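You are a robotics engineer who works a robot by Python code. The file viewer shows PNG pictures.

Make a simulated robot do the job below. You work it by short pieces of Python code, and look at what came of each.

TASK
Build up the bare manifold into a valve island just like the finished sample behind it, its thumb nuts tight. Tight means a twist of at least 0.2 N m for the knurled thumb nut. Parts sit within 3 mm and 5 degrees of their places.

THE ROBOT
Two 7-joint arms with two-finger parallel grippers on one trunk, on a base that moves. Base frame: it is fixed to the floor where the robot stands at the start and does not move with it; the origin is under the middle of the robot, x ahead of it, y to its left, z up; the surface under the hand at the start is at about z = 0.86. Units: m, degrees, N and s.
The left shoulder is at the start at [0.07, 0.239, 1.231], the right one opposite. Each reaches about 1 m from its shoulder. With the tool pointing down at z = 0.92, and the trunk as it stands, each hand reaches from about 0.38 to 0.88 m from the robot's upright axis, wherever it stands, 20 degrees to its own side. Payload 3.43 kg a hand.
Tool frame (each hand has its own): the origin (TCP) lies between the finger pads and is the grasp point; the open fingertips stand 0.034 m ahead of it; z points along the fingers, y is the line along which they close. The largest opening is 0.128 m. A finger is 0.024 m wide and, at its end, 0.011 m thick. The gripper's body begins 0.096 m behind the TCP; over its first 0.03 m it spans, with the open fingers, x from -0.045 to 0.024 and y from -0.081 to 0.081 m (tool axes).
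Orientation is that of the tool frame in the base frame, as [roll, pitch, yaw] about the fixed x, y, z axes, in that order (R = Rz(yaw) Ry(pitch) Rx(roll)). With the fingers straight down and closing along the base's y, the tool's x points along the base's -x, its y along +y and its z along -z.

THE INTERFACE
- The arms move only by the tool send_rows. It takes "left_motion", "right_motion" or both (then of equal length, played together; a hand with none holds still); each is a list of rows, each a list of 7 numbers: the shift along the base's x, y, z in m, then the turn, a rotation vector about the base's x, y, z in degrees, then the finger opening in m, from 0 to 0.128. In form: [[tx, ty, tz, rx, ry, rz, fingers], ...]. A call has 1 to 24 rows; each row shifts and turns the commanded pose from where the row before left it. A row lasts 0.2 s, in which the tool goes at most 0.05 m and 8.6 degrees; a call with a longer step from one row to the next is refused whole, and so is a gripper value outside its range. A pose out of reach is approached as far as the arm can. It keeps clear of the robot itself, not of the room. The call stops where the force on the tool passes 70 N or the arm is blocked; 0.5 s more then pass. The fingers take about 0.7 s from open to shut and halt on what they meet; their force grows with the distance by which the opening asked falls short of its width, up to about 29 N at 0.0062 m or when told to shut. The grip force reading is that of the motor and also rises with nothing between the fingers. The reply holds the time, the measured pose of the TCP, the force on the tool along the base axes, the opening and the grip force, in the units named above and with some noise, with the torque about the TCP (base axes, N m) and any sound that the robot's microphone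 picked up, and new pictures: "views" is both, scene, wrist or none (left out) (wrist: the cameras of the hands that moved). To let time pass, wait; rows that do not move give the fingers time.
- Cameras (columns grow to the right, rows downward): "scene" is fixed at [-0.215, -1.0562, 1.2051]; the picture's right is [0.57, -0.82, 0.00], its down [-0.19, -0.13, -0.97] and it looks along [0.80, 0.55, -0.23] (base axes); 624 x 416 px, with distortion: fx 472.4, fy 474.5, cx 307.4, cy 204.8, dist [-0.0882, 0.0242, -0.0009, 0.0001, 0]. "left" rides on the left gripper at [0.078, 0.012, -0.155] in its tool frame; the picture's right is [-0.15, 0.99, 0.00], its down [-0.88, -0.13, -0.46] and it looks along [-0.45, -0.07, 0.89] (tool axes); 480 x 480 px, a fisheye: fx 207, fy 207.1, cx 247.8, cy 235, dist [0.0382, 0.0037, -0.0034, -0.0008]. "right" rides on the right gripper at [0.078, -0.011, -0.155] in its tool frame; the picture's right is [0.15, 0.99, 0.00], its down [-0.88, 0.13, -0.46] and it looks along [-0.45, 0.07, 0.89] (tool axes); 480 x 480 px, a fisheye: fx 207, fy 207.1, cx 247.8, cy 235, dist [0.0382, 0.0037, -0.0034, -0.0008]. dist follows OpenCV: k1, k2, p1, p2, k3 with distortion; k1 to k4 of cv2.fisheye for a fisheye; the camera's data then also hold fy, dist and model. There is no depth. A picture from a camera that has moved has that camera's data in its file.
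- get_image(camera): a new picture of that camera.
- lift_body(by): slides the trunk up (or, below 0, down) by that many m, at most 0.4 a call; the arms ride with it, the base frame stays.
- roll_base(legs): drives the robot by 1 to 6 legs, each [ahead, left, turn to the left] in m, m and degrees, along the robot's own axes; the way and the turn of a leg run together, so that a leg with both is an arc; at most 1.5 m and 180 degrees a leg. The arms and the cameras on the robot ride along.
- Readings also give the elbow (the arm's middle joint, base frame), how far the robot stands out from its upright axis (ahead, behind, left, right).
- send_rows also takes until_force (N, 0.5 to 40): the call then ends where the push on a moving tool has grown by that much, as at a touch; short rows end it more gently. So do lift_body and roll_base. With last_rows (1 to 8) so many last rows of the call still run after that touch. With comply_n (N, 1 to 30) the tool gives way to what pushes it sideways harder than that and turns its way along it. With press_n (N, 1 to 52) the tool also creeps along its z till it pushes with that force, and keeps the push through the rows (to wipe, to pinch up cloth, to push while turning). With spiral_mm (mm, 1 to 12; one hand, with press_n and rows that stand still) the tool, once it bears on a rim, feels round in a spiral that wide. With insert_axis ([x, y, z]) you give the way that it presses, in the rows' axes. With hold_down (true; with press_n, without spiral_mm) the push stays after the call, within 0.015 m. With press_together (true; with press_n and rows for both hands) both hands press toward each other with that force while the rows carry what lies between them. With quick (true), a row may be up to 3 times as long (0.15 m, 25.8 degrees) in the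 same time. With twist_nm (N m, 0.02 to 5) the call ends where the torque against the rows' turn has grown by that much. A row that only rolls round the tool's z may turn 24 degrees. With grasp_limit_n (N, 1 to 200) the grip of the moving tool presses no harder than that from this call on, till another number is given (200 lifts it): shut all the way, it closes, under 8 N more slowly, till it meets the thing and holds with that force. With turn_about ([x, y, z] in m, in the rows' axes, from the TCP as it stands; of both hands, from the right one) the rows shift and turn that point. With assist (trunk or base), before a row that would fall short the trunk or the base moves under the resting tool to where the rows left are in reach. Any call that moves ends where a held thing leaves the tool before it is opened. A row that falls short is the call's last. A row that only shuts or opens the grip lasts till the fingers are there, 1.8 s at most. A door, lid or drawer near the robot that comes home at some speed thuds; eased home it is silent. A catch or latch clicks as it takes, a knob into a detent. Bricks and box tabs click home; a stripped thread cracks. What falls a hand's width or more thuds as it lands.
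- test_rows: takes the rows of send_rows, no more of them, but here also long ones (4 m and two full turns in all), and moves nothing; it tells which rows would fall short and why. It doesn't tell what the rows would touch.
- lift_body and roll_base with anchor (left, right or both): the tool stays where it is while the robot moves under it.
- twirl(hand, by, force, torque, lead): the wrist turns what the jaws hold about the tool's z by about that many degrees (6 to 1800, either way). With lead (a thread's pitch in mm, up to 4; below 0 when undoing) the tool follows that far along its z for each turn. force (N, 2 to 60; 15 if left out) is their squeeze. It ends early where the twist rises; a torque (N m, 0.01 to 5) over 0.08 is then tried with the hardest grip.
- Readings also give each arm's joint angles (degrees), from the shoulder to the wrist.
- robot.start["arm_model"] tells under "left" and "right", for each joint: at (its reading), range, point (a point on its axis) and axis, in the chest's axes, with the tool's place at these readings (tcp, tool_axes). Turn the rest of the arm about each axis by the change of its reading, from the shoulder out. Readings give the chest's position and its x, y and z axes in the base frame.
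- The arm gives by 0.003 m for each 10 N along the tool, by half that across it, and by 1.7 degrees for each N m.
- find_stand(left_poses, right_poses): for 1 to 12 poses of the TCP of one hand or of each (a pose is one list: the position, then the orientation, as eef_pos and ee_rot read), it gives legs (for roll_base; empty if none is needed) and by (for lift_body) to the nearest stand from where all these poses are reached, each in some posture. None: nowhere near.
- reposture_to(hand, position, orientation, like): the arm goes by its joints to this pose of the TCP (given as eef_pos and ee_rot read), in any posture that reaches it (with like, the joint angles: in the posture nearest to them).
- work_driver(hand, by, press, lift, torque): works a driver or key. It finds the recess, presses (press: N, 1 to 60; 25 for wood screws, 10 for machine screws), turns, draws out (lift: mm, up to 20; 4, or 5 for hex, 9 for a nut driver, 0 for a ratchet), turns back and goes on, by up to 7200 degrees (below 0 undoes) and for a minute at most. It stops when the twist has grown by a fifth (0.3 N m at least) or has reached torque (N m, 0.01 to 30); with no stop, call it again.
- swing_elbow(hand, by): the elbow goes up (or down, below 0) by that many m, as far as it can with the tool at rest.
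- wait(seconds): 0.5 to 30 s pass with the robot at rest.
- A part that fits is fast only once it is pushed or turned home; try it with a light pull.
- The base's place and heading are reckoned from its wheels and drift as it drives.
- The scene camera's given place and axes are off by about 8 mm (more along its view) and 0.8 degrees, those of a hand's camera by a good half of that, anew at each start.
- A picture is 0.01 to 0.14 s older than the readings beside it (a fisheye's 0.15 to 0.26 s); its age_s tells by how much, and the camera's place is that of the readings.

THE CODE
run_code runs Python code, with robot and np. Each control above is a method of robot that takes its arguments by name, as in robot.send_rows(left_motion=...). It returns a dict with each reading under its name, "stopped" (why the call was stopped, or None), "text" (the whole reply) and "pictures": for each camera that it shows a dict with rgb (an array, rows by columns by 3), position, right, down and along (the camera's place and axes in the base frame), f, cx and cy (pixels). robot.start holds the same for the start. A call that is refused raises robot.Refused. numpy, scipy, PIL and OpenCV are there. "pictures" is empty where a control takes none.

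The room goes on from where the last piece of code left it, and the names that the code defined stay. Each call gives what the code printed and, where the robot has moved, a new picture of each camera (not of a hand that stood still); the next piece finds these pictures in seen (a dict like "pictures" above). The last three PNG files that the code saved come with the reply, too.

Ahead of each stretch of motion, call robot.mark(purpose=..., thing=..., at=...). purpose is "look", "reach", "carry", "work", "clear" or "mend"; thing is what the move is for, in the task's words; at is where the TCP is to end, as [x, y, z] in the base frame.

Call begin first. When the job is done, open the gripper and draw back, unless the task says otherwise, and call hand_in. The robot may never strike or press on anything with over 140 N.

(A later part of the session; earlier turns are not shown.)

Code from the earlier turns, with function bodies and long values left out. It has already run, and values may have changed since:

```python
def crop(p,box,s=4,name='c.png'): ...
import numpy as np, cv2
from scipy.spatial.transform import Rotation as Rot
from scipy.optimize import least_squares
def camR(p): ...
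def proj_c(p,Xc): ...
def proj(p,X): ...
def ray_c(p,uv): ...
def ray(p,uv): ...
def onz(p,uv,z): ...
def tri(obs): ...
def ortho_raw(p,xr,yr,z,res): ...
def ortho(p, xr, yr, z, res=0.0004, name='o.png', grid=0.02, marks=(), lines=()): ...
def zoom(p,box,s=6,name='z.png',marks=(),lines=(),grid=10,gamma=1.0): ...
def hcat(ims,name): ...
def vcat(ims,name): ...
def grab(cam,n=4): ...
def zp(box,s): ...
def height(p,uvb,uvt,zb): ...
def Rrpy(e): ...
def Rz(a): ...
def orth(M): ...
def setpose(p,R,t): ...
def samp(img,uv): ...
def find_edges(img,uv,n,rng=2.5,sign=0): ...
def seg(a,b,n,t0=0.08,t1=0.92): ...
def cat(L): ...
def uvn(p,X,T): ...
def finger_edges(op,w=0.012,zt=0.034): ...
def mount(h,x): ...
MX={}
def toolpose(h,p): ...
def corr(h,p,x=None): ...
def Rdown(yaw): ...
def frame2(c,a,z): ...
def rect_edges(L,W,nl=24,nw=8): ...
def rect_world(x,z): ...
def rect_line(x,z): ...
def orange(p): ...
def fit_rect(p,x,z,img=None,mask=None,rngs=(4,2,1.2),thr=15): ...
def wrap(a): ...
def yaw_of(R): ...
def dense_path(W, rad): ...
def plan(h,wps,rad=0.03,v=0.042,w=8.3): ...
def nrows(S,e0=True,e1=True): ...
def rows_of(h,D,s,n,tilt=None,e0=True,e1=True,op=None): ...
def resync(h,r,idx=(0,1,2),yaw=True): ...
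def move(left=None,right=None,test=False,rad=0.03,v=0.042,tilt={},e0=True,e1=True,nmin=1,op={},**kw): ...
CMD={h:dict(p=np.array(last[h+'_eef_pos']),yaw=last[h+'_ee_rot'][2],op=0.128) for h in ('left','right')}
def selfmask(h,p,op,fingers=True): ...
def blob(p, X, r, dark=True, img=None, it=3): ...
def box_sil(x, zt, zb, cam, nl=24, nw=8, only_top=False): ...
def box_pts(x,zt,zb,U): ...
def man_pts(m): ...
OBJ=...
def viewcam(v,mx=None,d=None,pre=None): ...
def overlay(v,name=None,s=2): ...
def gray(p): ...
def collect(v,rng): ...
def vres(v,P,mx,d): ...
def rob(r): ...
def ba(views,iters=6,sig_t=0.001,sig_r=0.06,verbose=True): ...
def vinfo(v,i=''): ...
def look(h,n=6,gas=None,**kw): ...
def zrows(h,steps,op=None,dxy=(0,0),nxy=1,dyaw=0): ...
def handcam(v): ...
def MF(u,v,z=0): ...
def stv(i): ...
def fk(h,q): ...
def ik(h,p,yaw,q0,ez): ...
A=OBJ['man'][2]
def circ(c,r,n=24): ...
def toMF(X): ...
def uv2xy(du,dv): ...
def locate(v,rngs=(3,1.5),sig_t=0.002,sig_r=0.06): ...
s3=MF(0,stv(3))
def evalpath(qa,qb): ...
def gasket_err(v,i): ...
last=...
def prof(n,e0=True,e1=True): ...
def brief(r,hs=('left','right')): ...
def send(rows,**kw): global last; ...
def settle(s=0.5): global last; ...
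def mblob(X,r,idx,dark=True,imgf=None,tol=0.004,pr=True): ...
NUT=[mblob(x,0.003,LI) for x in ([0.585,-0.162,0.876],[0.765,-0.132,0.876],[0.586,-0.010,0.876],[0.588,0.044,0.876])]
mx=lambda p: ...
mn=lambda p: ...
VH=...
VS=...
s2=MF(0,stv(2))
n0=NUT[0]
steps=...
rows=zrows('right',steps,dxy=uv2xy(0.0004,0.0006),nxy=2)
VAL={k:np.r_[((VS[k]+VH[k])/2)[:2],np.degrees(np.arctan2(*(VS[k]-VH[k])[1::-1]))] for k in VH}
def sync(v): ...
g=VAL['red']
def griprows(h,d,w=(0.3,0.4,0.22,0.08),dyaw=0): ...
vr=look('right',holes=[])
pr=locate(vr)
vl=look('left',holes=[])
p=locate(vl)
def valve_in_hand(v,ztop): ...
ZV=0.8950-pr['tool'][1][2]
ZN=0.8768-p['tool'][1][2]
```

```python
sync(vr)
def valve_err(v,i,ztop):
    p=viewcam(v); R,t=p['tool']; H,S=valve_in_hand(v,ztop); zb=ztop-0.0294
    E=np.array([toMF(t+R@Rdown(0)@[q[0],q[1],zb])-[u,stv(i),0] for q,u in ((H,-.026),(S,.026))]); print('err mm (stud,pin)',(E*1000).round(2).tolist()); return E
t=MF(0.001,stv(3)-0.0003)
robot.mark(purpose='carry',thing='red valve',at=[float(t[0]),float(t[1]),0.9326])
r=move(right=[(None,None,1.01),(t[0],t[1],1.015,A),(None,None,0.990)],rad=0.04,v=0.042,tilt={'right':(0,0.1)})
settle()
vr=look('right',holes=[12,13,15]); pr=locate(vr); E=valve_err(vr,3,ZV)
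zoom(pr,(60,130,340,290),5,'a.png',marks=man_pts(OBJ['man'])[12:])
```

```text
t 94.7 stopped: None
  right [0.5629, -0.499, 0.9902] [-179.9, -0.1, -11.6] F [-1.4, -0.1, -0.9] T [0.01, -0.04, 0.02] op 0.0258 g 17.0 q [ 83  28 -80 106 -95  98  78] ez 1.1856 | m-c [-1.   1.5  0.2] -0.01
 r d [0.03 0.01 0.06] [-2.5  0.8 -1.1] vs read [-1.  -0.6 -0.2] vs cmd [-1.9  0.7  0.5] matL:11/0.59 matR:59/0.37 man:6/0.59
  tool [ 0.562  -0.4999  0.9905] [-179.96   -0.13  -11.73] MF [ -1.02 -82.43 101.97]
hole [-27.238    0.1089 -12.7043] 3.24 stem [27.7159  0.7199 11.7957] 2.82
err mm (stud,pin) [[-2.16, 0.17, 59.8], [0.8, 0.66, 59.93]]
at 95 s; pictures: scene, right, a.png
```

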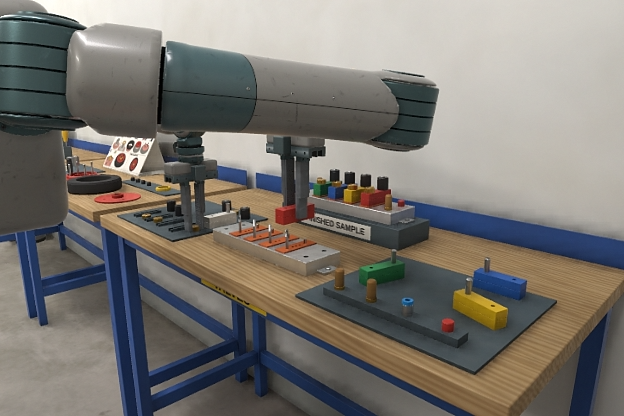

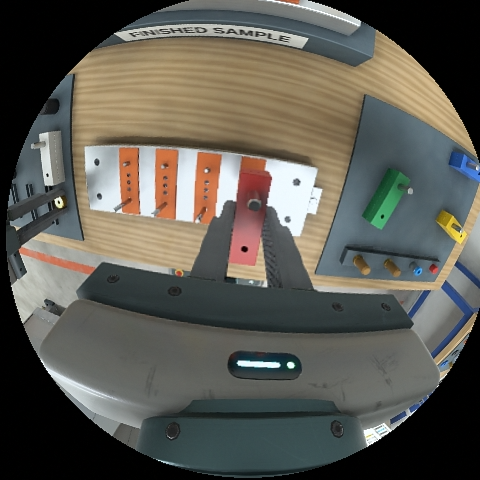

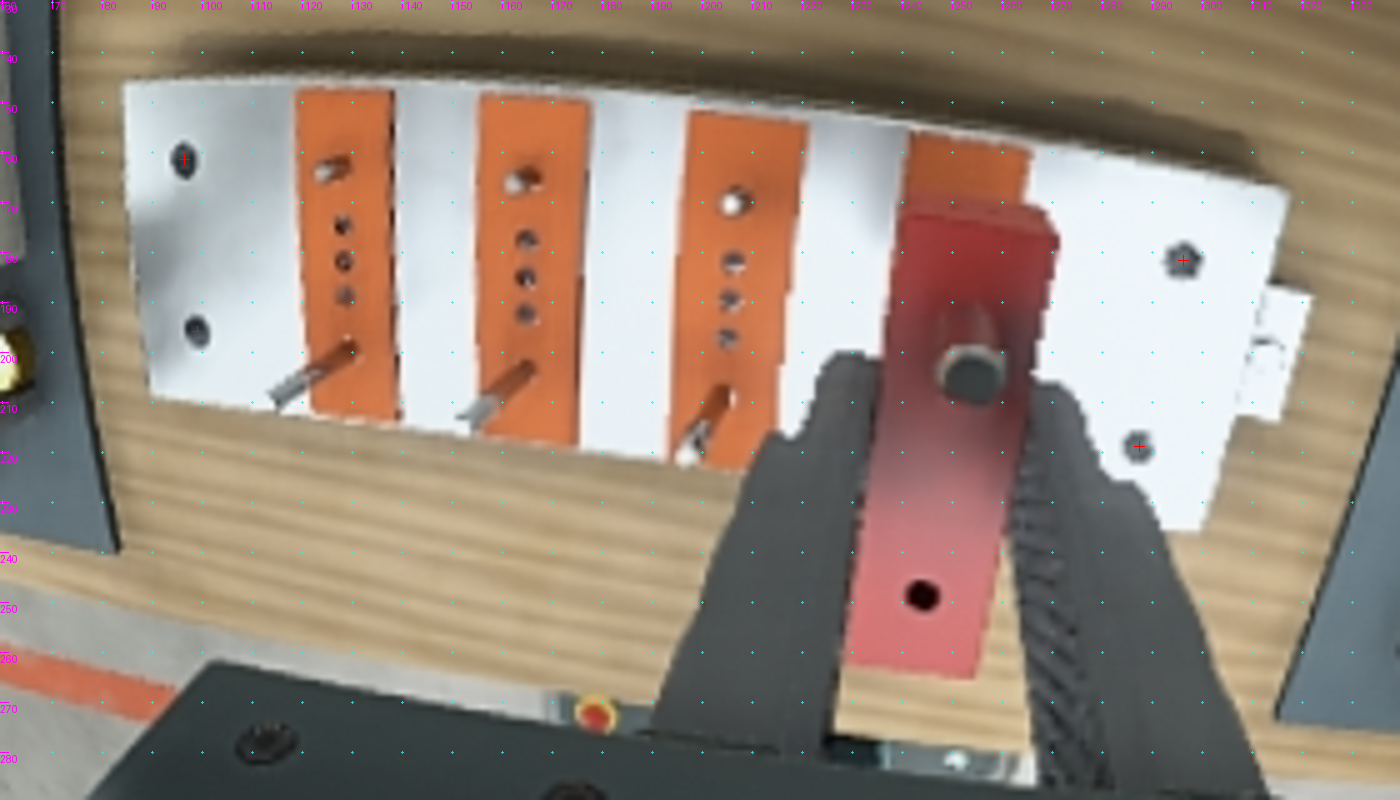

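```python
steps=[-0.002,-0.003,-0.003,-0.0025,-0.0015,-0.0015,-0.0015,-0.0015,-0.002,-0.003]+[-0.0035]*5+[-0.003,-0.002,-0.002,-0.002,-0.002,-0.002,-0.002,-0.0015,-0.001]
print(sum(steps))
rows=zrows('right',steps,dxy=uv2xy(0.0018,-0.0003),nxy=2,dyaw=0.1)
r=send(rows,until_force=6)
vr=look('right',holes=[12,13,15]); pr=locate(vr); E=valve_err(vr,3,ZV)
zoom(pr,(60,130,340,290),5,'a.png',marks=man_pts(OBJ['man'])[12:])
```

```text
-0.0565
t 98.6 stopped: stopped in row 14 (right hand): the force on the tool changed by as much as was asked; the commanded pose now lies on the row's line, as far along as the tool got
  right [0.5645, -0.4991, 0.9574] [179.9, 0.1, -11.3] F [-3.1, -1.2, -2.0] T [-0.1, 0.12, 0.04] op 0.0258 g 17.2 q [ 80  28 -82 105 -98  96  77] ez 1.1721 | m-c [-1.1  2.1 23.9] 0.19
 r d [ 0.06 -0.01  0.06] [-1.6  0.7  0.2] vs read [-0.1 -0.8  0.2] vs cmd [-1.2  1.3  0.2] matL:10/0.54 matR:28/0.47 man:6/0.78
  tool [ 0.5644 -0.4999  0.9576] [179.83   0.14 -11.61] MF [  1.36 -81.99  69.07]
hole [-27.2293   0.1062 -12.7043] 3.26 stem [27.588   0.7857 11.7957] 2.85
err mm (stud,pin) [[0.03, 0.39, 27.04], [2.85, 1.06, 26.9]]
at 99 s; pictures: scene, right, a.png
```

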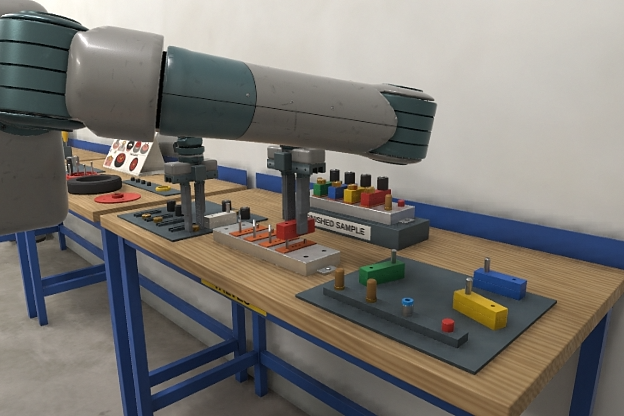

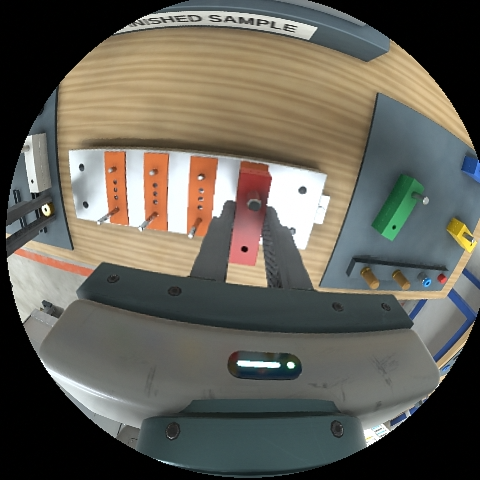

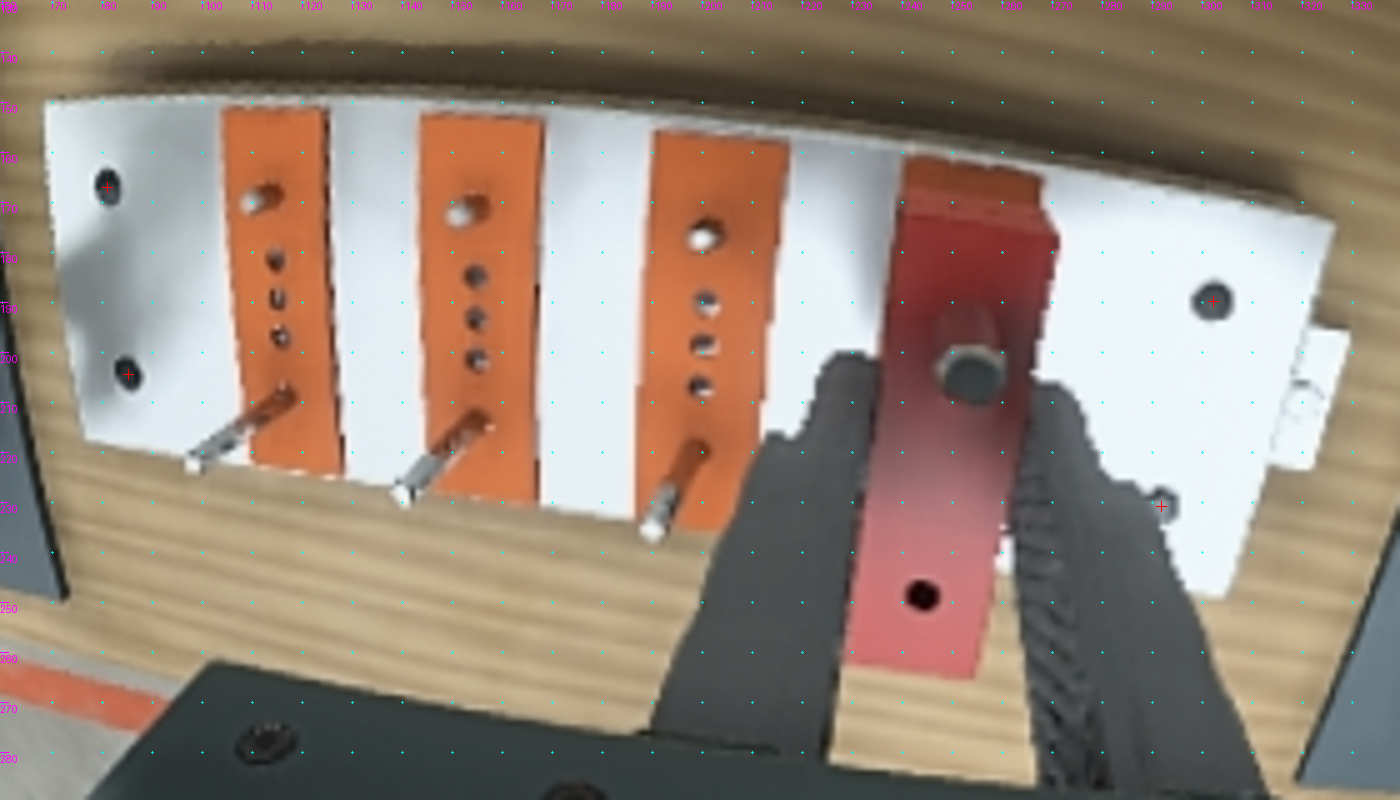

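```python
steps=[-0.0005,-0.0015,-0.0025,-0.003,-0.003,-0.002,-0.0015,-0.0015,-0.0015,-0.002,-0.002,-0.002]+[-0.0012]*8
print(sum(steps))
r=send(zrows('right',steps,dxy=(-0.0006,-0.0003),nxy=2),until_force=10)
vr=look('right',holes=[12,13,15]); pr=locate(vr); E=valve_err(vr,3,ZV)
zoom(pr,(60,130,340,290),5,'a.png',marks=man_pts(OBJ['man'])[12:])
zoom(grab('scene',2),(230,200,330,265),12,'b.png')
```

```text
-0.0326
t 103.1 stopped: stopped in row 20 (right hand): the force on the tool changed by as much as was asked; the commanded pose now lies on the row's line, as far along as the tool got
  right [0.5629, -0.5006, 0.9345] [179.9, -0.1, -11.5] F [-2.6, 0.5, 0.0] T [0.02, -0.04, 0.03] op 0.0258 g 17.7 q [  78   28  -83  105 -100   94   76] ez 1.1538 | m-c [-2.1  0.9  9.7] -0.01
 r d [0.02 0.03 0.06] [-1.6  0.7  1.4] vs read [ 1.3  0.3 -0.6] vs cmd [-0.8  1.2 -0.6] matL:9/0.48 matR:20/0.47 man:6/0.67
  tool [ 0.5642 -0.5003  0.9339] [179.86  -0.09 -11.6 ] MF [  1.28 -82.37  45.34]
hole [-27.8149  -0.0448 -12.7043] 3.46 stem [28.0393  0.0986 11.7957] 2.6
err mm (stud,pin) [[-0.47, -0.12, 3.2], [3.39, 0.02, 3.28]]
at 103 s; pictures: scene, right, a.png, b.png
```

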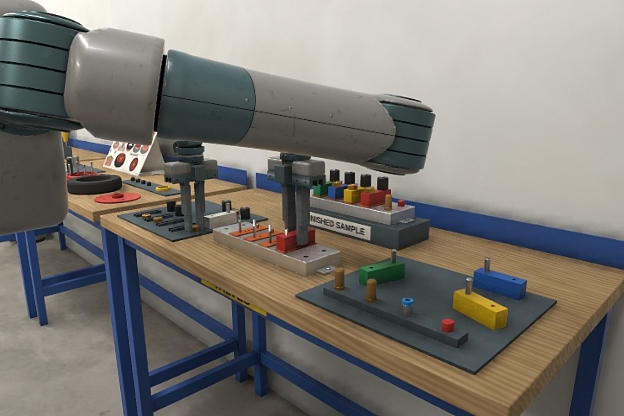

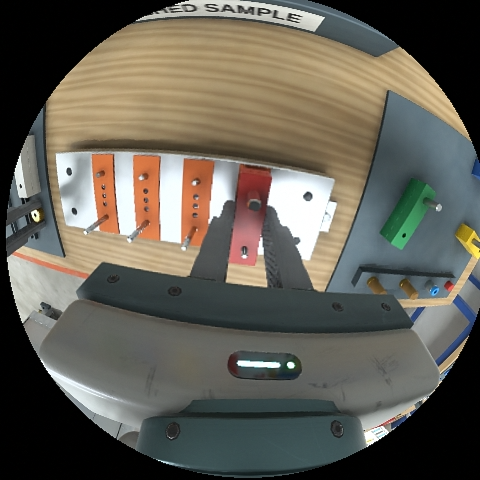

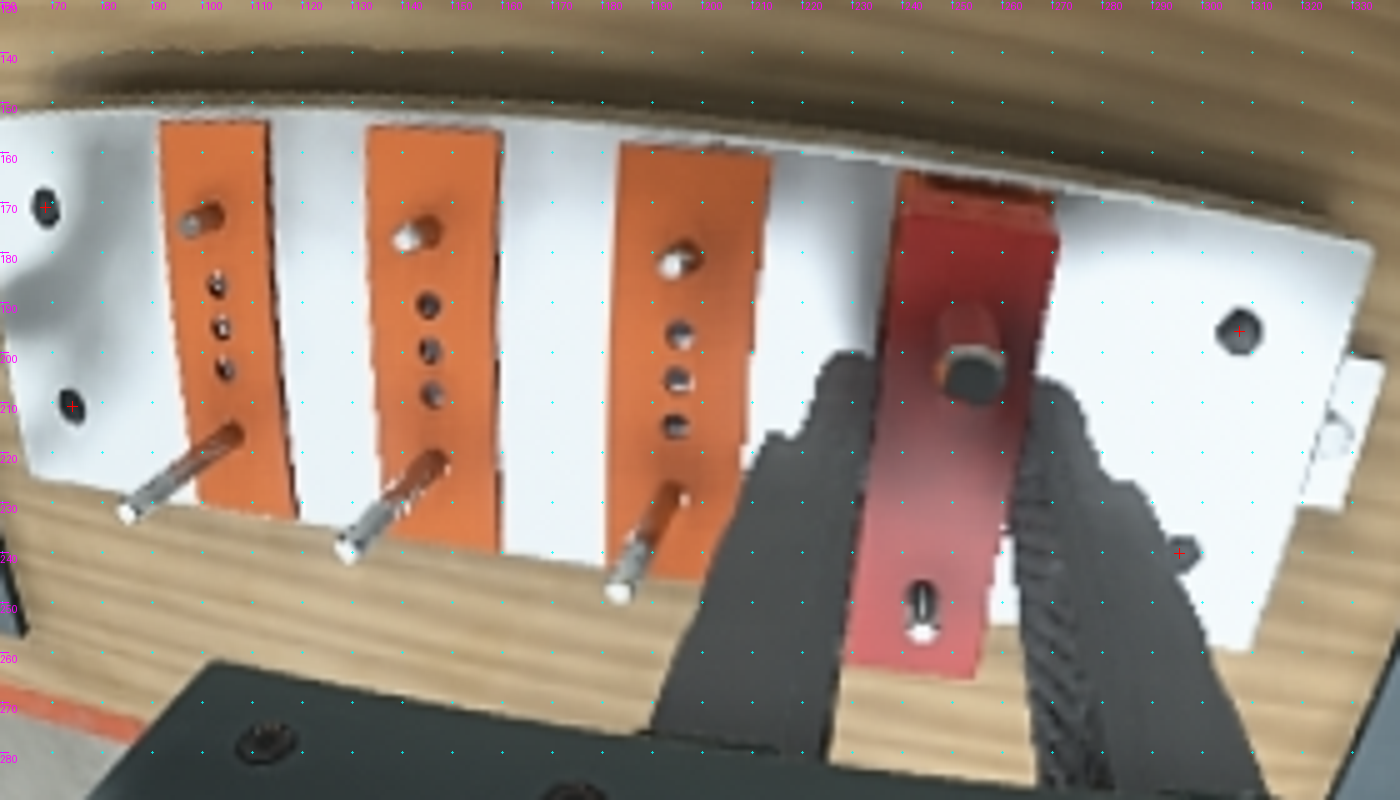

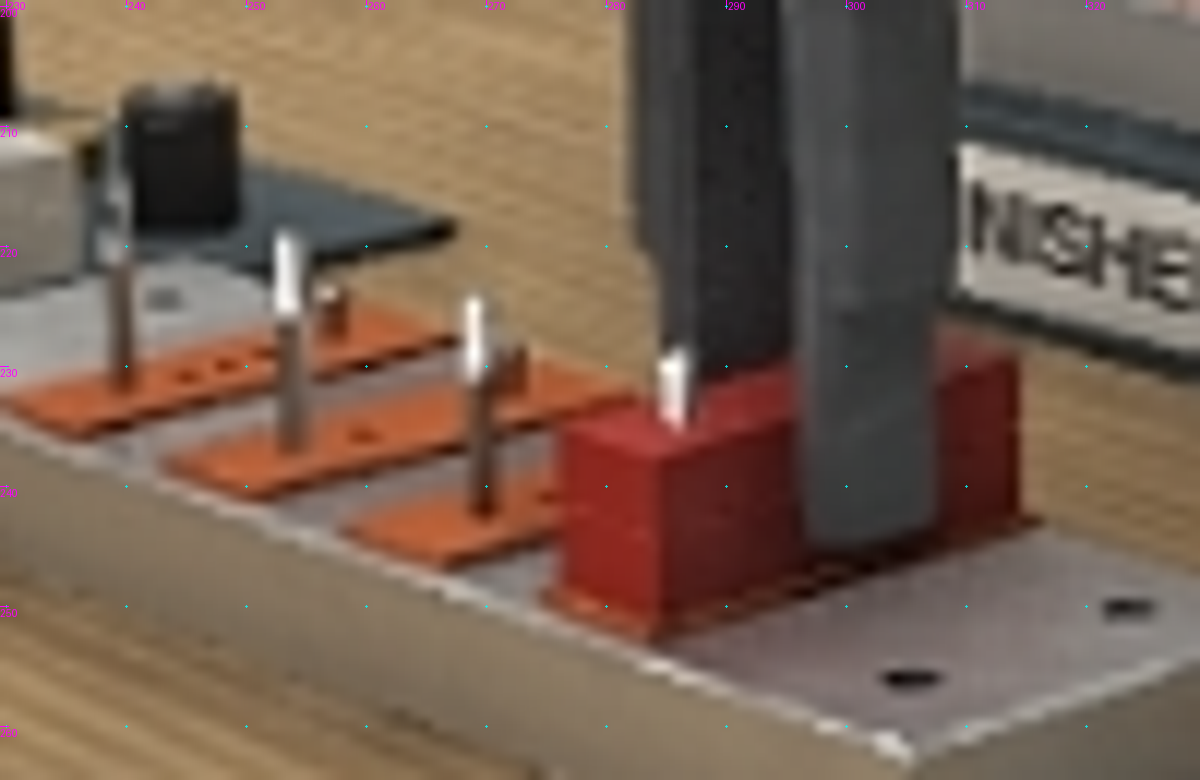

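```python
sync(vr); sync(vl)
robot.mark(purpose='clear',thing='red valve',at=[float(s3[0]),float(s3[1]),1.01])
r=send({'right':[[0,0,-0.0003,0,0,0,0.040]]})
g=VAL['yellow']; t=MF(-0.026+0.0007,stv(3)-0.0004)
robot.mark(purpose='carry',thing='thumb nut',at=[float(t[0]),float(t[1]),0.968])
mv=dict(right=[(None,None,1.015),(g[0],g[1],0.995,g[2],0.042),(None,None,0.922)],left=[(None,None,1.012),(t[0],t[1],1.015,360+A),(None,None,0.984)],rad=0.04,v=0.042,tilt={'left':(0,-0.3)})
move(test=True,**mv)
r=move(**mv)
settle()
vr=look('right',holes=[]); pr=locate(vr)
vl=look('left',holes=[12,13,14,15]); p=locate(vl)
def nut_err(v,i,zn):
    p=viewcam(v); R,t=p['tool']; B,c,rr=blob(handcam(v),[0,0,zn],0.003)
    E=toMF(t+R@Rdown(0)@(B-[0,0,0.011]))-[-0.026,stv(i),0]; print('nut in hand',B*1000,round(rr*1000,2),'err mm',(E*1000).round(2)); return E
E=nut_err(vl,3,ZN)
zoom(p,(70,130,350,290),5,'a.png',marks=man_pts(OBJ['man'])[12:])
```

```text
t 103.6 stopped: None
  right [0.5639, -0.501, 0.9331] [179.9, -0.1, -11.5] F [0.3, 0.6, -0.4] T [-0.01, 0.0, 0.01] op 0.0398 g 0.1 q [  78   28  -83  105 -100   94   76] ez 1.1538 | m-c [-0.3 -0.7 -0.5] 0.1
17 rows
every row is in reach
t 108.1 stopped: None
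  left [0.5386, -0.4951, 0.9838] [-179.9, 0.2, -11.6] F [0.1, 0.0, 0.1] T [0.04, 0.0, 0.03] op 0.0226 g 15.9 q [ 90   5 -92  93 -90  88  87] ez 1.2319 | m-c [ 0.5  0.2 -0.2] -0.01
  right [0.4975, -0.9041, 0.9208] [-179.7, -0.1, 61.2] F [-0.3, -0.6, -0.2] T [-0.02, 0.0, 0.0] op 0.043 g 0.0 q [ 74  66 -78  93 -97  87 -46] ez 1.1837 | m-c [ 1.5 -1.4 -1.2] 0.04
 r d [-0.01  0.01  0.04] [-0.5  0.7  2. ] vs read [-0.3  1.4  0.4] vs cmd [ 1.4  0.1 -0.7] matR:46/0.39
  tool [ 0.4973 -0.9026  0.9213] [-179.79    0.02   61.13] MF [  16.66 -489.91   32.74]
 l d [-0.08 -0.02  0.06] [ 0.8 -0.   0.5] vs read [ 0.5 -1.  -0.6] vs cmd [ 1.  -0.6 -0.9] matL:28/0.41 matR:30/0.54 man:8/0.62
  tool [ 0.5391 -0.4959  0.9831] [-179.98    0.12  -11.63] MF [-24.18 -83.15  94.62]
nut in hand [ -1.2194   0.1654 -26.3178] 3.18 err mm [ 0.52 -0.57 57.3 ]
at 109 s; pictures: scene, right, left, a.png
```

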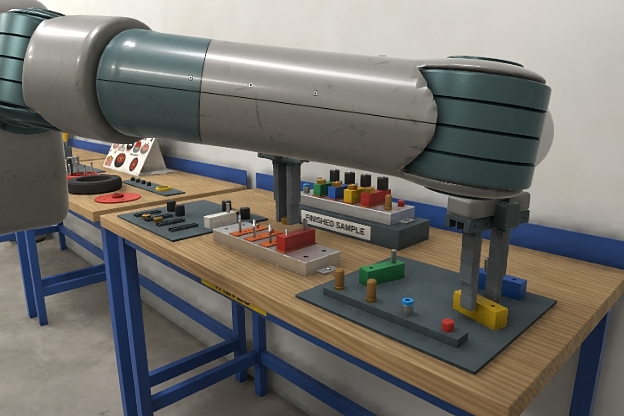

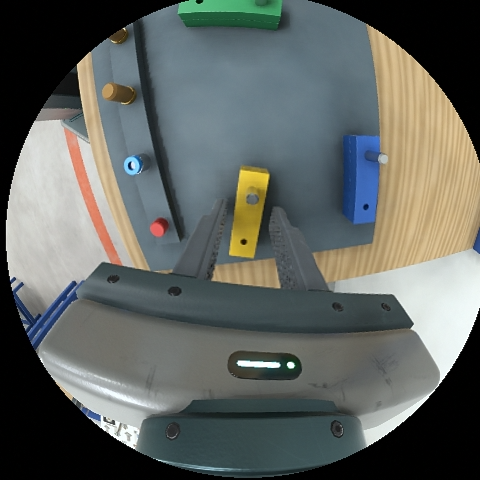

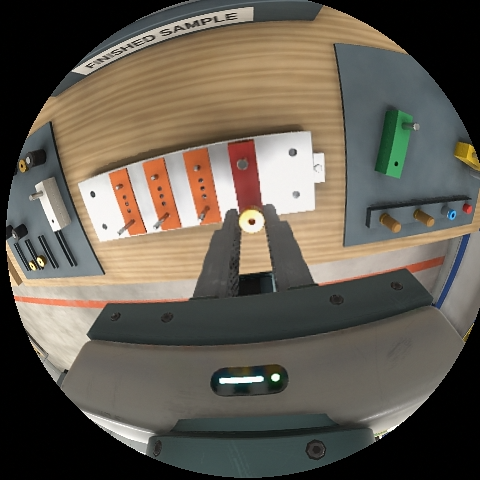

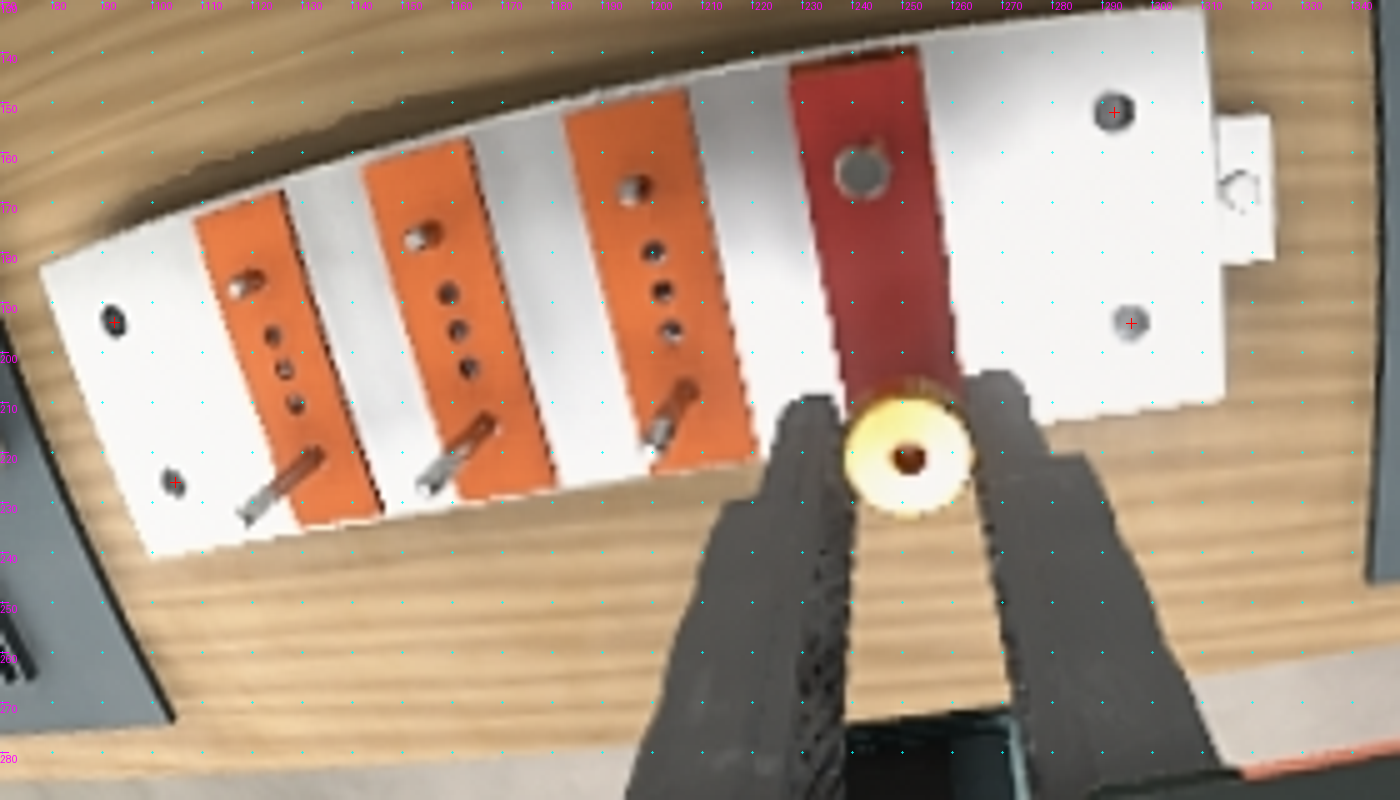

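```python
steps=[-0.002,-0.003,-0.0025,-0.0015]+[-0.001]*20
r=send(zrows('left',steps,dxy=uv2xy(-0.0007,0.0005),nxy=2),until_force=4)
vl=look('left',holes=[12,13,14,15]); p=locate(vl); E=nut_err(vl,3,ZN)
hcat([zoom(p,(200,170,300,260),6,None),zoom(grab('scene',2),(260,205,320,260),10,None)],'a.png')
```

```text
t 112.7 stopped: stopped in row 18 (left hand): the force on the tool changed by as much as was asked; the commanded pose now lies on the row's line, as far along as the tool got
  left [0.5379, -0.4964, 0.9627] [-179.8, 0.2, -11.5] F [-1.8, 1.7, 0.4] T [0.07, 0.04, -0.01] op 0.0226 g 16.3 q [ 88   5 -93  92 -92  87  87] ez 1.2183 | m-c [ 0.4 -1.7  7.7] 0.09
 l d [-0.04 -0.01 -0.03] [ 1.2  0.8 -0.2] vs read [ 0.2  1.2 -0.2] vs cmd [ 0.6 -0.5 -0.2] matL:25/0.29 matR:24/0.50 man:8/0.20
  tool [ 0.5381 -0.4952  0.9625] [-179.87    0.16  -11.64] MF [-25.34 -82.67  74.02]
nut in hand [ -2.257    0.0646 -26.3178] 2.52 err mm [-1.71 -0.12 36.71]
at 113 s; pictures: scene, left, a.png
```

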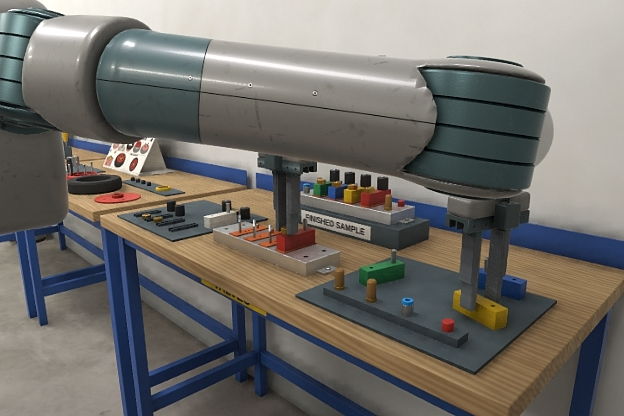

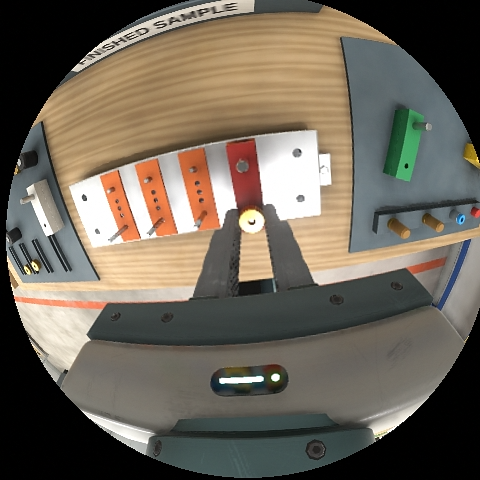

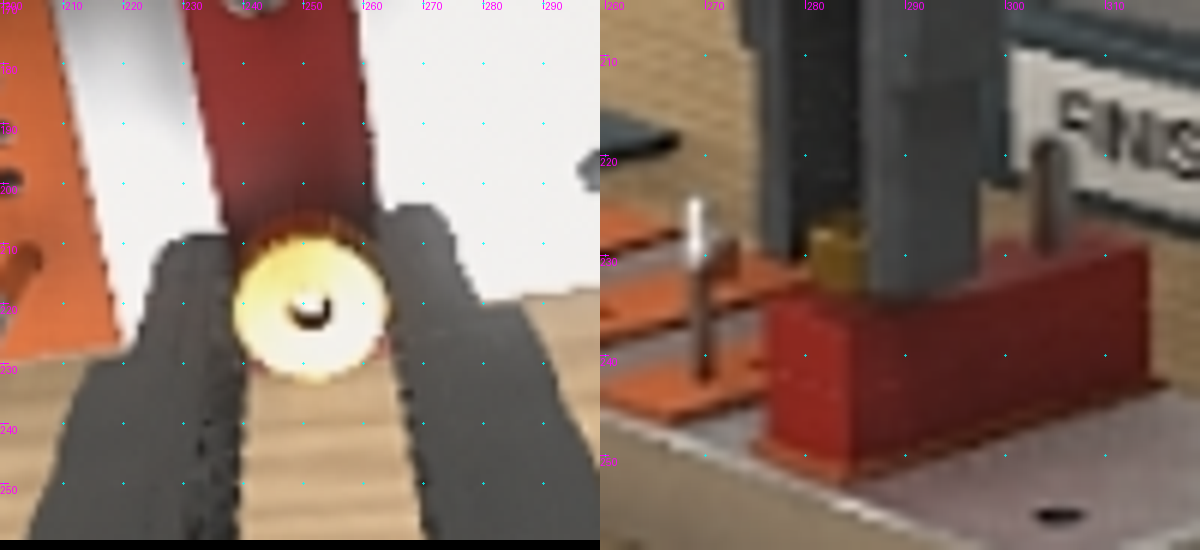

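```python
t=MF(-0.026,stv(3))
robot.mark(purpose='work',thing='thumb nut',at=[float(t[0]),float(t[1]),0.958])
d=uv2xy(-0.0006,0.0003)
rows={'left':[[float(d[0]),float(d[1]),-0.0007,0,0,-6,0.0]]+[[0,0,0,0,0,-15,0.0]]+[[0,0,0,0,0,-20,0.0]]*10+[[0,0,0,0,0,-12,0.0]]}
print(robot.test_rows(left_motion=rows['left'])['text'])
r=send(rows,press_n=4,twist_nm=0.25)
vl=look('left',holes=[12,13,14,15]); p=locate(vl); E=nut_err(vl,3,ZN)
hcat([zoom(p,(200,170,300,260),6,None),zoom(grab('scene',2),(260,205,320,260),10,None)],'a.png')
```

```text
every row is in reach
t 116.2 stopped: None
  left [0.5375, -0.4953, 0.9629] [-179.9, 0.0, 115.7] F [-1.0, 2.5, 4.7] T [0.01, -0.03, 0.02] op 0.0226 g 16.0 q [  89    5  -94   93  -91   86 -146] ez 1.2239 | m-c [ 0.5 -1.   0.9] 0.29
Traceback (most recent call last):
  File "code50", line 8, in <module>
    vl=look('left',holes=[12,13,14,15]); p=locate(vl); E=nut_err(vl,3,ZN)
                                           ~~~~~~^^^^
  File "code22", line 12, in locate
    v['d']=least_squares(f,v['d'],x_scale=1e-3).x
           ~~~~~~~~~~~~~^^^^^^^^^^^^^^^^^^^^^^^
  File "code22", line 11, in <lambda>
    f=lambda d: np.r_[rob(np.concatenate(vres(v,OBJ,MX[v['h']],np.r_[d,0]))/(3 if rng>2 else 1)),d[:3]/np.radians(sig_r),d[3:]/sig_t]
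                          ~~~~~~~~~~~~~~^^^^^^^^^^^^^^^^^^^^^^^^^^^^^^^^^^^
ValueError: need at least one array to concatenate
at 116 s; pictures: scene, left
```

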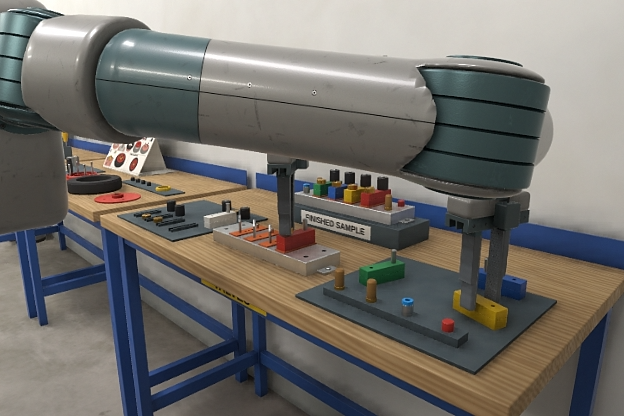

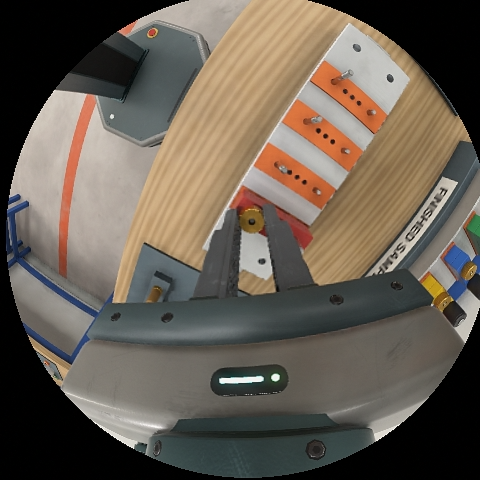

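```python
def locate(v,rngs=(3,1.5),sig_t=0.002,sig_r=0.06,sig_y=None):
    v['fing']=False; sr=np.radians([sig_r,sig_r,sig_y or sig_r])
    for rng in rngs:
        collect(v,rng)
        if not v['O']: print('no marks'); return viewcam(v)
        f=lambda d: np.r_[rob(np.concatenate(vres(v,OBJ,MX[v['h']],np.r_[d,0]))/(3 if rng>2 else 1)),d[:3]/sr,d[3:]/sig_t]
        v['d']=least_squares(f,v['d'],x_scale=1e-3).x
    vinfo(v); R,t=viewcam(v)['tool']; print('  tool',t,Rot.from_matrix(R).as_euler('xyz',degrees=True).round(2),'MF',(toMF(t)*1000).round(2))
    return viewcam(v)
v2=look('left',holes=[12,13,14,15]); p=viewcam(v2)
for X in man_pts(OBJ['man'])[12:]: B,c,rr=blob(p,X,0.0046); print((B-X)*1000,c,rr)
hcat([zoom(p,(190,10,420,290),3,None,marks=man_pts(OBJ['man'])[12:]),zoom(grab('scene',2),(260,205,320,260),10,None)],'a.png')
zoom(p,(200,170,300,260),9,'b.png',gamma=0.7)
```

```text
[ 9.7059 -3.8417  0.    ] 110.35456 0.004940496739462403
[0. 0. 0.] 0 0
[8.6061 2.9083 0.    ] 24.904648 0.0052510272432167255
[-2.8352 -3.4135  0.    ] 139.087 0.0048720409846678085
at 116 s; pictures: a.png, b.png
```

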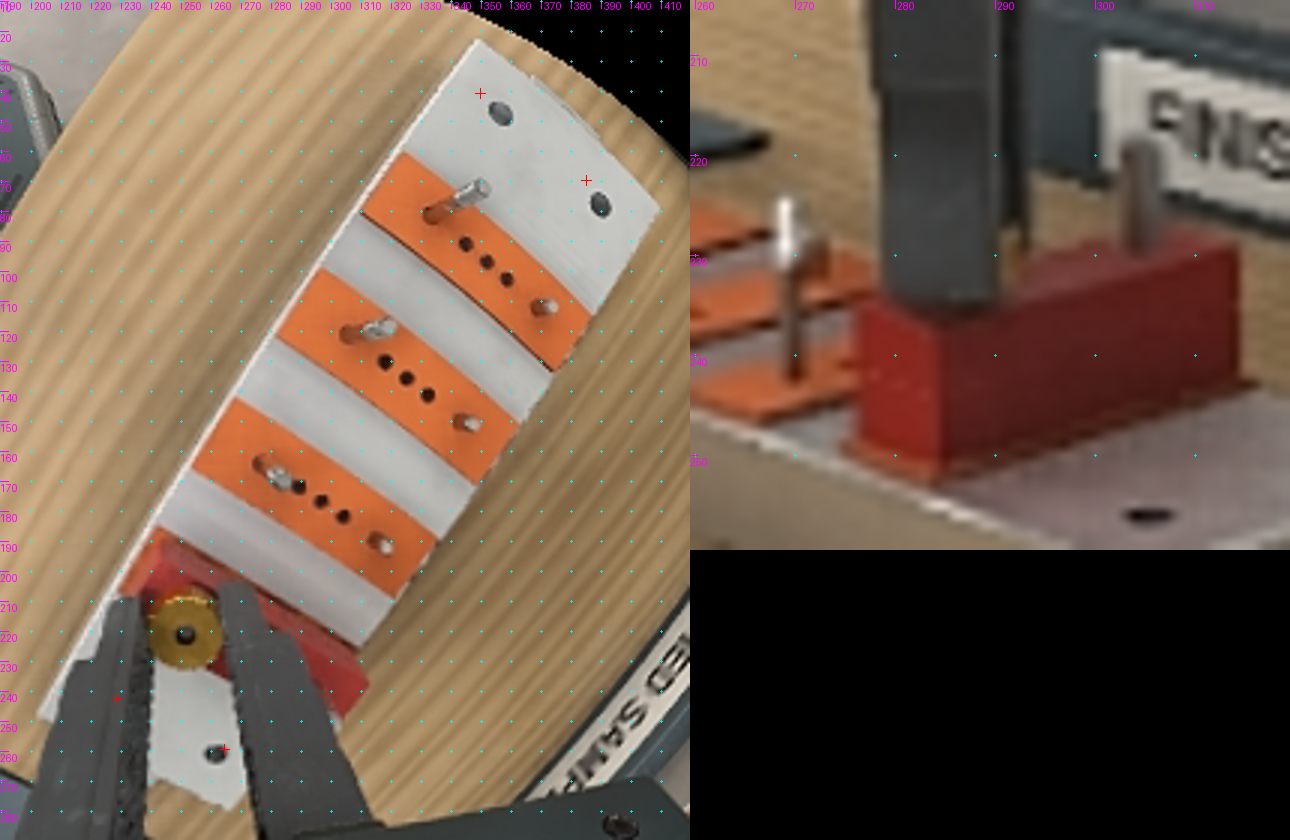

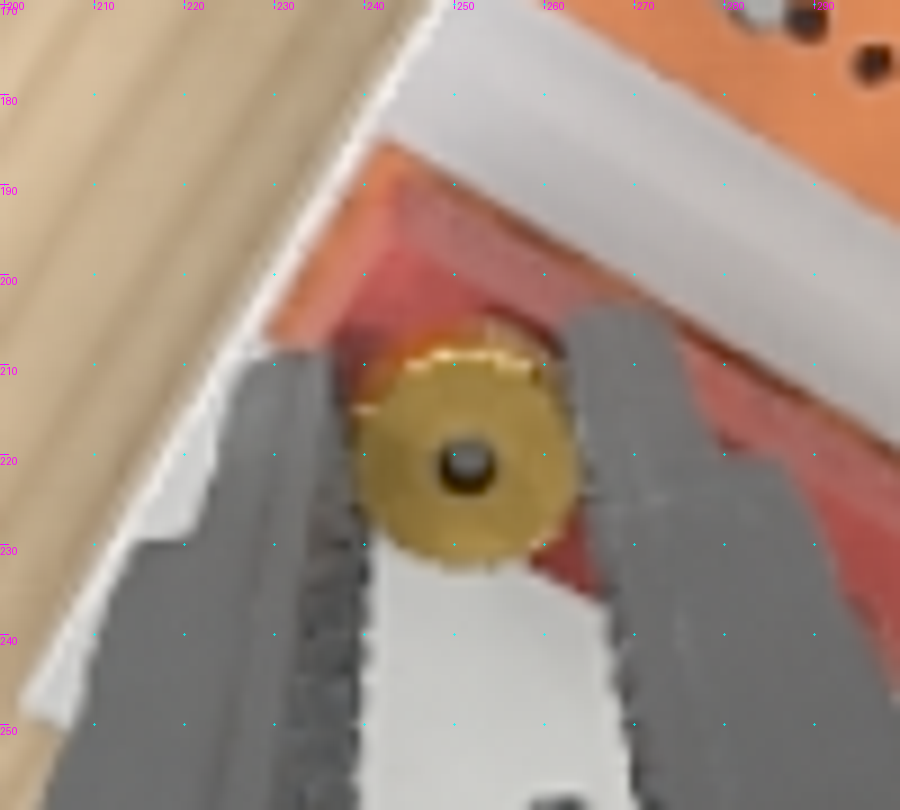

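```python
v2['holes']=[12,13,15]; v2['d'][2]=np.radians(2.8); p=locate(v2,rngs=(4,3,1.5),sig_y=5)
print(last['text'])
```

```text
l d [ 0.03 -0.01  2.64] [-0.1  1.7  1. ] vs read [ 0.4  1.4 -0.8] vs cmd [ 0.9  0.4 -0.8] matR:8/0.52 man:6/0.39
  tool [ 0.5379 -0.4939  0.9621] [-179.87   -0.11  118.18] MF [-25.83 -81.41  73.53]
t: 116.2
left_eef_pos: [0.5375, -0.4953, 0.9629]
left_ee_rot: [-179.9, 0.0, 115.7]
left_wrist_force: [-1.0, 2.5, 4.7]
left_ft_torque: [0.01, -0.03, 0.02]
left_opening: 0.0226
left_grasp_force: 16.0
left_joint angles: [89.2, 4.7, -94.0, 92.7, -91.1, 85.8, -145.5]
left_elbow: [0.5523, -0.1553, 1.2239]
right_eef_pos: [0.4973, -0.9038, 0.9212]
right_ee_rot: [-179.8, -0.1, 61.2]
right_wrist_force: [0.2, 0.2, 0.3]
right_ft_torque: [-0.03, 0.0, 0.02]
right_opening: 0.043
right_grasp_force: 0.1
right_joint angles: [73.6, 66.4, -78.4, 92.8, -96.7, 86.9, -46.2]
right_elbow: [0.1627, -0.9571, 1.1837]
left joints allow a turn about the tool's z of: [20.0, -320.0]
trunk travel left (down, up): [-0.713, 0.227]
robot x, y, heading: [0.0163, -0.3024, -10.8]
stands out: [0.654, 0.299, 0.311, 0.695]
chest position: [0.0218, -0.3019, 1.233]
chest axes: [[0.9823, -0.1873, -0.0036], [0.1873, 0.9823, 0.0018], [0.0032, -0.0024, 1.0]]
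at 116 s; pictures: none, as the robot has not moved
```

```python
r=robot.twirl(hand='left',by=1800,force=15,torque=0.3,lead=0.8); last=r
brief(r,['left']); 
resync('left',r); CMD['left']['op']=r['left_opening']
v2=look('left',holes=[12,13,14,15]); p=locate(v2,rngs=(4,3,1.5),sig_y=2)
hcat([zoom(p,(200,170,300,260),6,None),zoom(grab('scene',2),(260,205,320,260),10,None)],'a.png')
```

```text
t 179.8 stopped: the twist at the wrist rose to the torque asked for
  >> fingers rolled: 1236.0
  >> strokes: 10
  >> stopped: the twist at the wrist rose to the torque asked for
  left [0.5379, -0.494, 0.959] [-179.9, -0.6, -161.1] F [-0.2, -0.8, 0.6] T [0.01, -0.03, 0.02] op 0.0355 g 0.0 q [ 86   5 -91  93 -93  88 -63] ez 1.205 | m-c [ 0.9  0.3 -3.9] 83.49
 l d [-0.01  0.   -0.08] [-0.2  0.7 -0.2] vs read [-0.4  0.3 -0.1] vs cmd [-0.4  0.3 -0.1] matL:19/0.44 matR:27/0.50 man:4/1.72
  tool [ 0.5375 -0.4937  0.9589] [-179.88   -0.76 -161.25] MF [-26.17 -81.34  70.39]
at 180 s; pictures: scene, left, a.png
```

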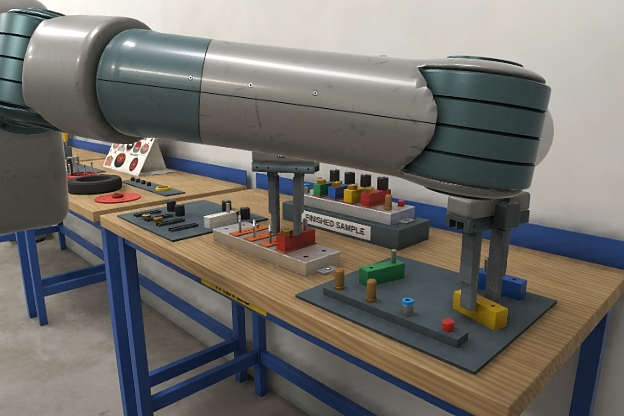

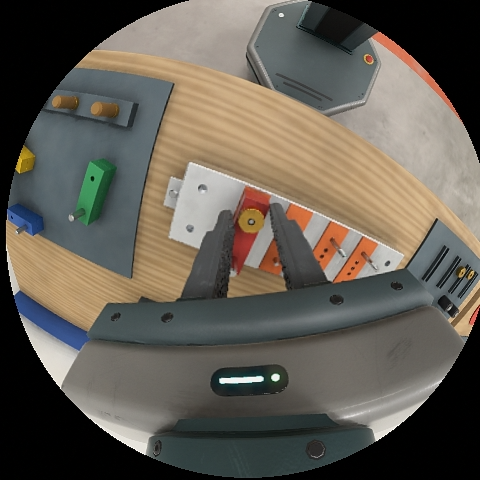

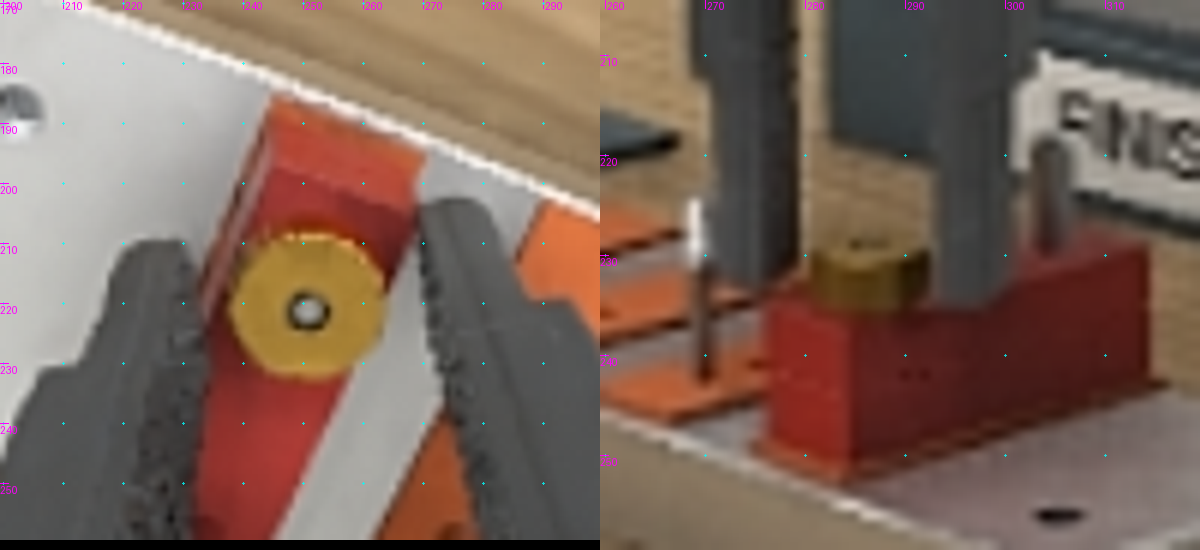

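```python
def tiltfix(h,v=None):
    z=Rrpy(last[h+'_ee_rot'])[:,2]
    if v is not None: z=(z+viewcam(v)['tool'][0][:,2])/2
    return tuple(np.degrees(np.cross(z,[0,0,-1]))[:2])
def pick_valve(k):
    global vr,ZV,HV
    vr=look('right',holes=[]); pr=locate(vr); g=VAL[k]; t=pr['tool'][1]
    robot.mark(purpose='reach',thing=k+' valve',at=[float(g[0]),float(g[1]),0.908])
    r=send(griprows('right',np.r_[g[:2],0.908]-t,dyaw=wrap(g[2]-yaw_of(pr['tool'][0]))),grasp_limit_n=18)
    vr=look('right',holes=[]); pr=locate(vr); sync(vr)
    ZV=0.8950-pr['tool'][1][2]; HV,S=valve_in_hand(vr,ZV)
def valve_err(v,i,ztop):
    p=viewcam(v); R,t=p['tool']; H,S=valve_in_hand(v,ztop); zb=ztop-0.0294; S=H+[0.052,0,0]
    E=np.array([toMF(t+R@Rdown(0)@[q[0],q[1],zb])-[u,stv(i),0] for q,u in ((H,-.026),(S,.026))]); print('err mm (stud,pin)',(E*1000).round(2).tolist()); return E
sync(v2)
pick_valve('yellow')
assert 0.024<last['right_opening']<0.028
t=MF(-0.026-HV[0],stv(2)-HV[1]); n=NUT[1]
robot.mark(purpose='carry',thing='yellow valve',at=[float(t[0]),float(t[1]),0.933])
print(CMD)
r=move(right=[(None,None,1.01),(t[0],t[1],1.015,A),(None,None,0.990)],left=[(None,None,1.005),(n[0],n[1],1.0,360+A,0.034),(None,None,0.925)],rad=0.04,v=0.042,tilt={'right':tiltfix('right',vr),'left':tiltfix('left',v2)})
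settle()
vr=look('right',holes=[12,13,14,15]); pr=locate(vr); E=valve_err(vr,2,ZV)
vl=look('left',holes=[]); p=locate(vl)
```

```text
r d [-0.01  0.02  0.05] [-0.4  0.5  2. ] vs read [-0.2  1.1  0.4] vs cmd [ 1.4 -0.1 -0.7] matR:46/0.36
  tool [ 0.4974 -0.9028  0.9213] [-179.78    0.03   61.14] MF [  16.73 -490.06   32.73]
t 181.6 stopped: None
  right [0.4944, -0.9027, 0.909] [-179.7, -0.1, 61.2] F [0.6, -1.0, 0.7] T [-0.07, -0.06, 0.0] op 0.0259 g 17.6 q [ 72  66 -79  93 -97  86 -46] ez 1.1793 | m-c [-0.1 -0.1  0.3] 0.03
 r d [0.01 0.01 0.03] [-1.5 -0.9  0.5] vs read [ 1.   0.  -0.3] vs cmd [ 0.8 -0.  -0.1] matR:42/0.37
  tool [ 0.4954 -0.9027  0.9087] [-179.73   -0.02   61.16] MF [  14.73 -490.39   20.16]
hole [-26.2776   0.2794 -13.6865] 3.26 stem [26.7386  1.3629 10.8135] 4.11
{'left': {'p': array([ 0.5375, -0.4937,  0.9589]), 'yaw': np.float64(198.74630553317172), 'op': 0.0355}, 'right': {'p': array([ 0.4954, -0.9027,  0.9087]), 'yaw': np.float64(61.16317398728673), 'op': np.float64(0.0)}}
t 187.5 stopped: None
  left [0.7636, -0.1332, 0.9253] [180.0, 0.2, -11.7] F [0.1, 0.8, 0.4] T [0.04, 0.04, 0.04] op 0.0355 g 0.0 q [ 84  40 -89  79 -94  86  38] ez 1.1928 | m-c [-1.7 -1.6  0.3] -0.11
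  right [0.5736, -0.4482, 0.9889] [179.9, 0.2, -11.6] F [0.0, 0.5, -0.6] T [-0.01, 0.02, 0.0] op 0.0259 g 17.0 q [ 84  22 -83 102 -94  96  81] ez 1.1968 | m-c [-0.6 -1.6 -1.1] -0.01
 r d [0.02 0.04 0.04] [-1.  -0.5  1. ] vs read [ 0.2 -0.3  0.2] vs cmd [-0.4 -1.9 -1. ] matL:24/0.51 matR:48/0.34 man:8/0.47
  tool [ 0.5739 -0.4484  0.989 ] [179.94   0.17 -11.79] MF [  0.31 -29.65 100.46]
hole [-26.3484   0.2115 -13.6865] 3.3 stem [28.5718 -0.1165 10.8135] 3.01
err mm (stud,pin) [[-0.17, -1.92, 57.45], [-0.17, -2.1, 57.3]]
 l d [-0.   -0.01  0.01] [0.  0.1 0.5] vs read [ 0.7 -0.5 -0.5] vs cmd [-0.9 -2.1 -0.2] matL:24/0.41
  tool [ 0.7644 -0.1337  0.9248] [-179.96    0.13  -11.62] MF [123.64 316.93  36.25]
at 188 s; pictures: scene, right, left
```

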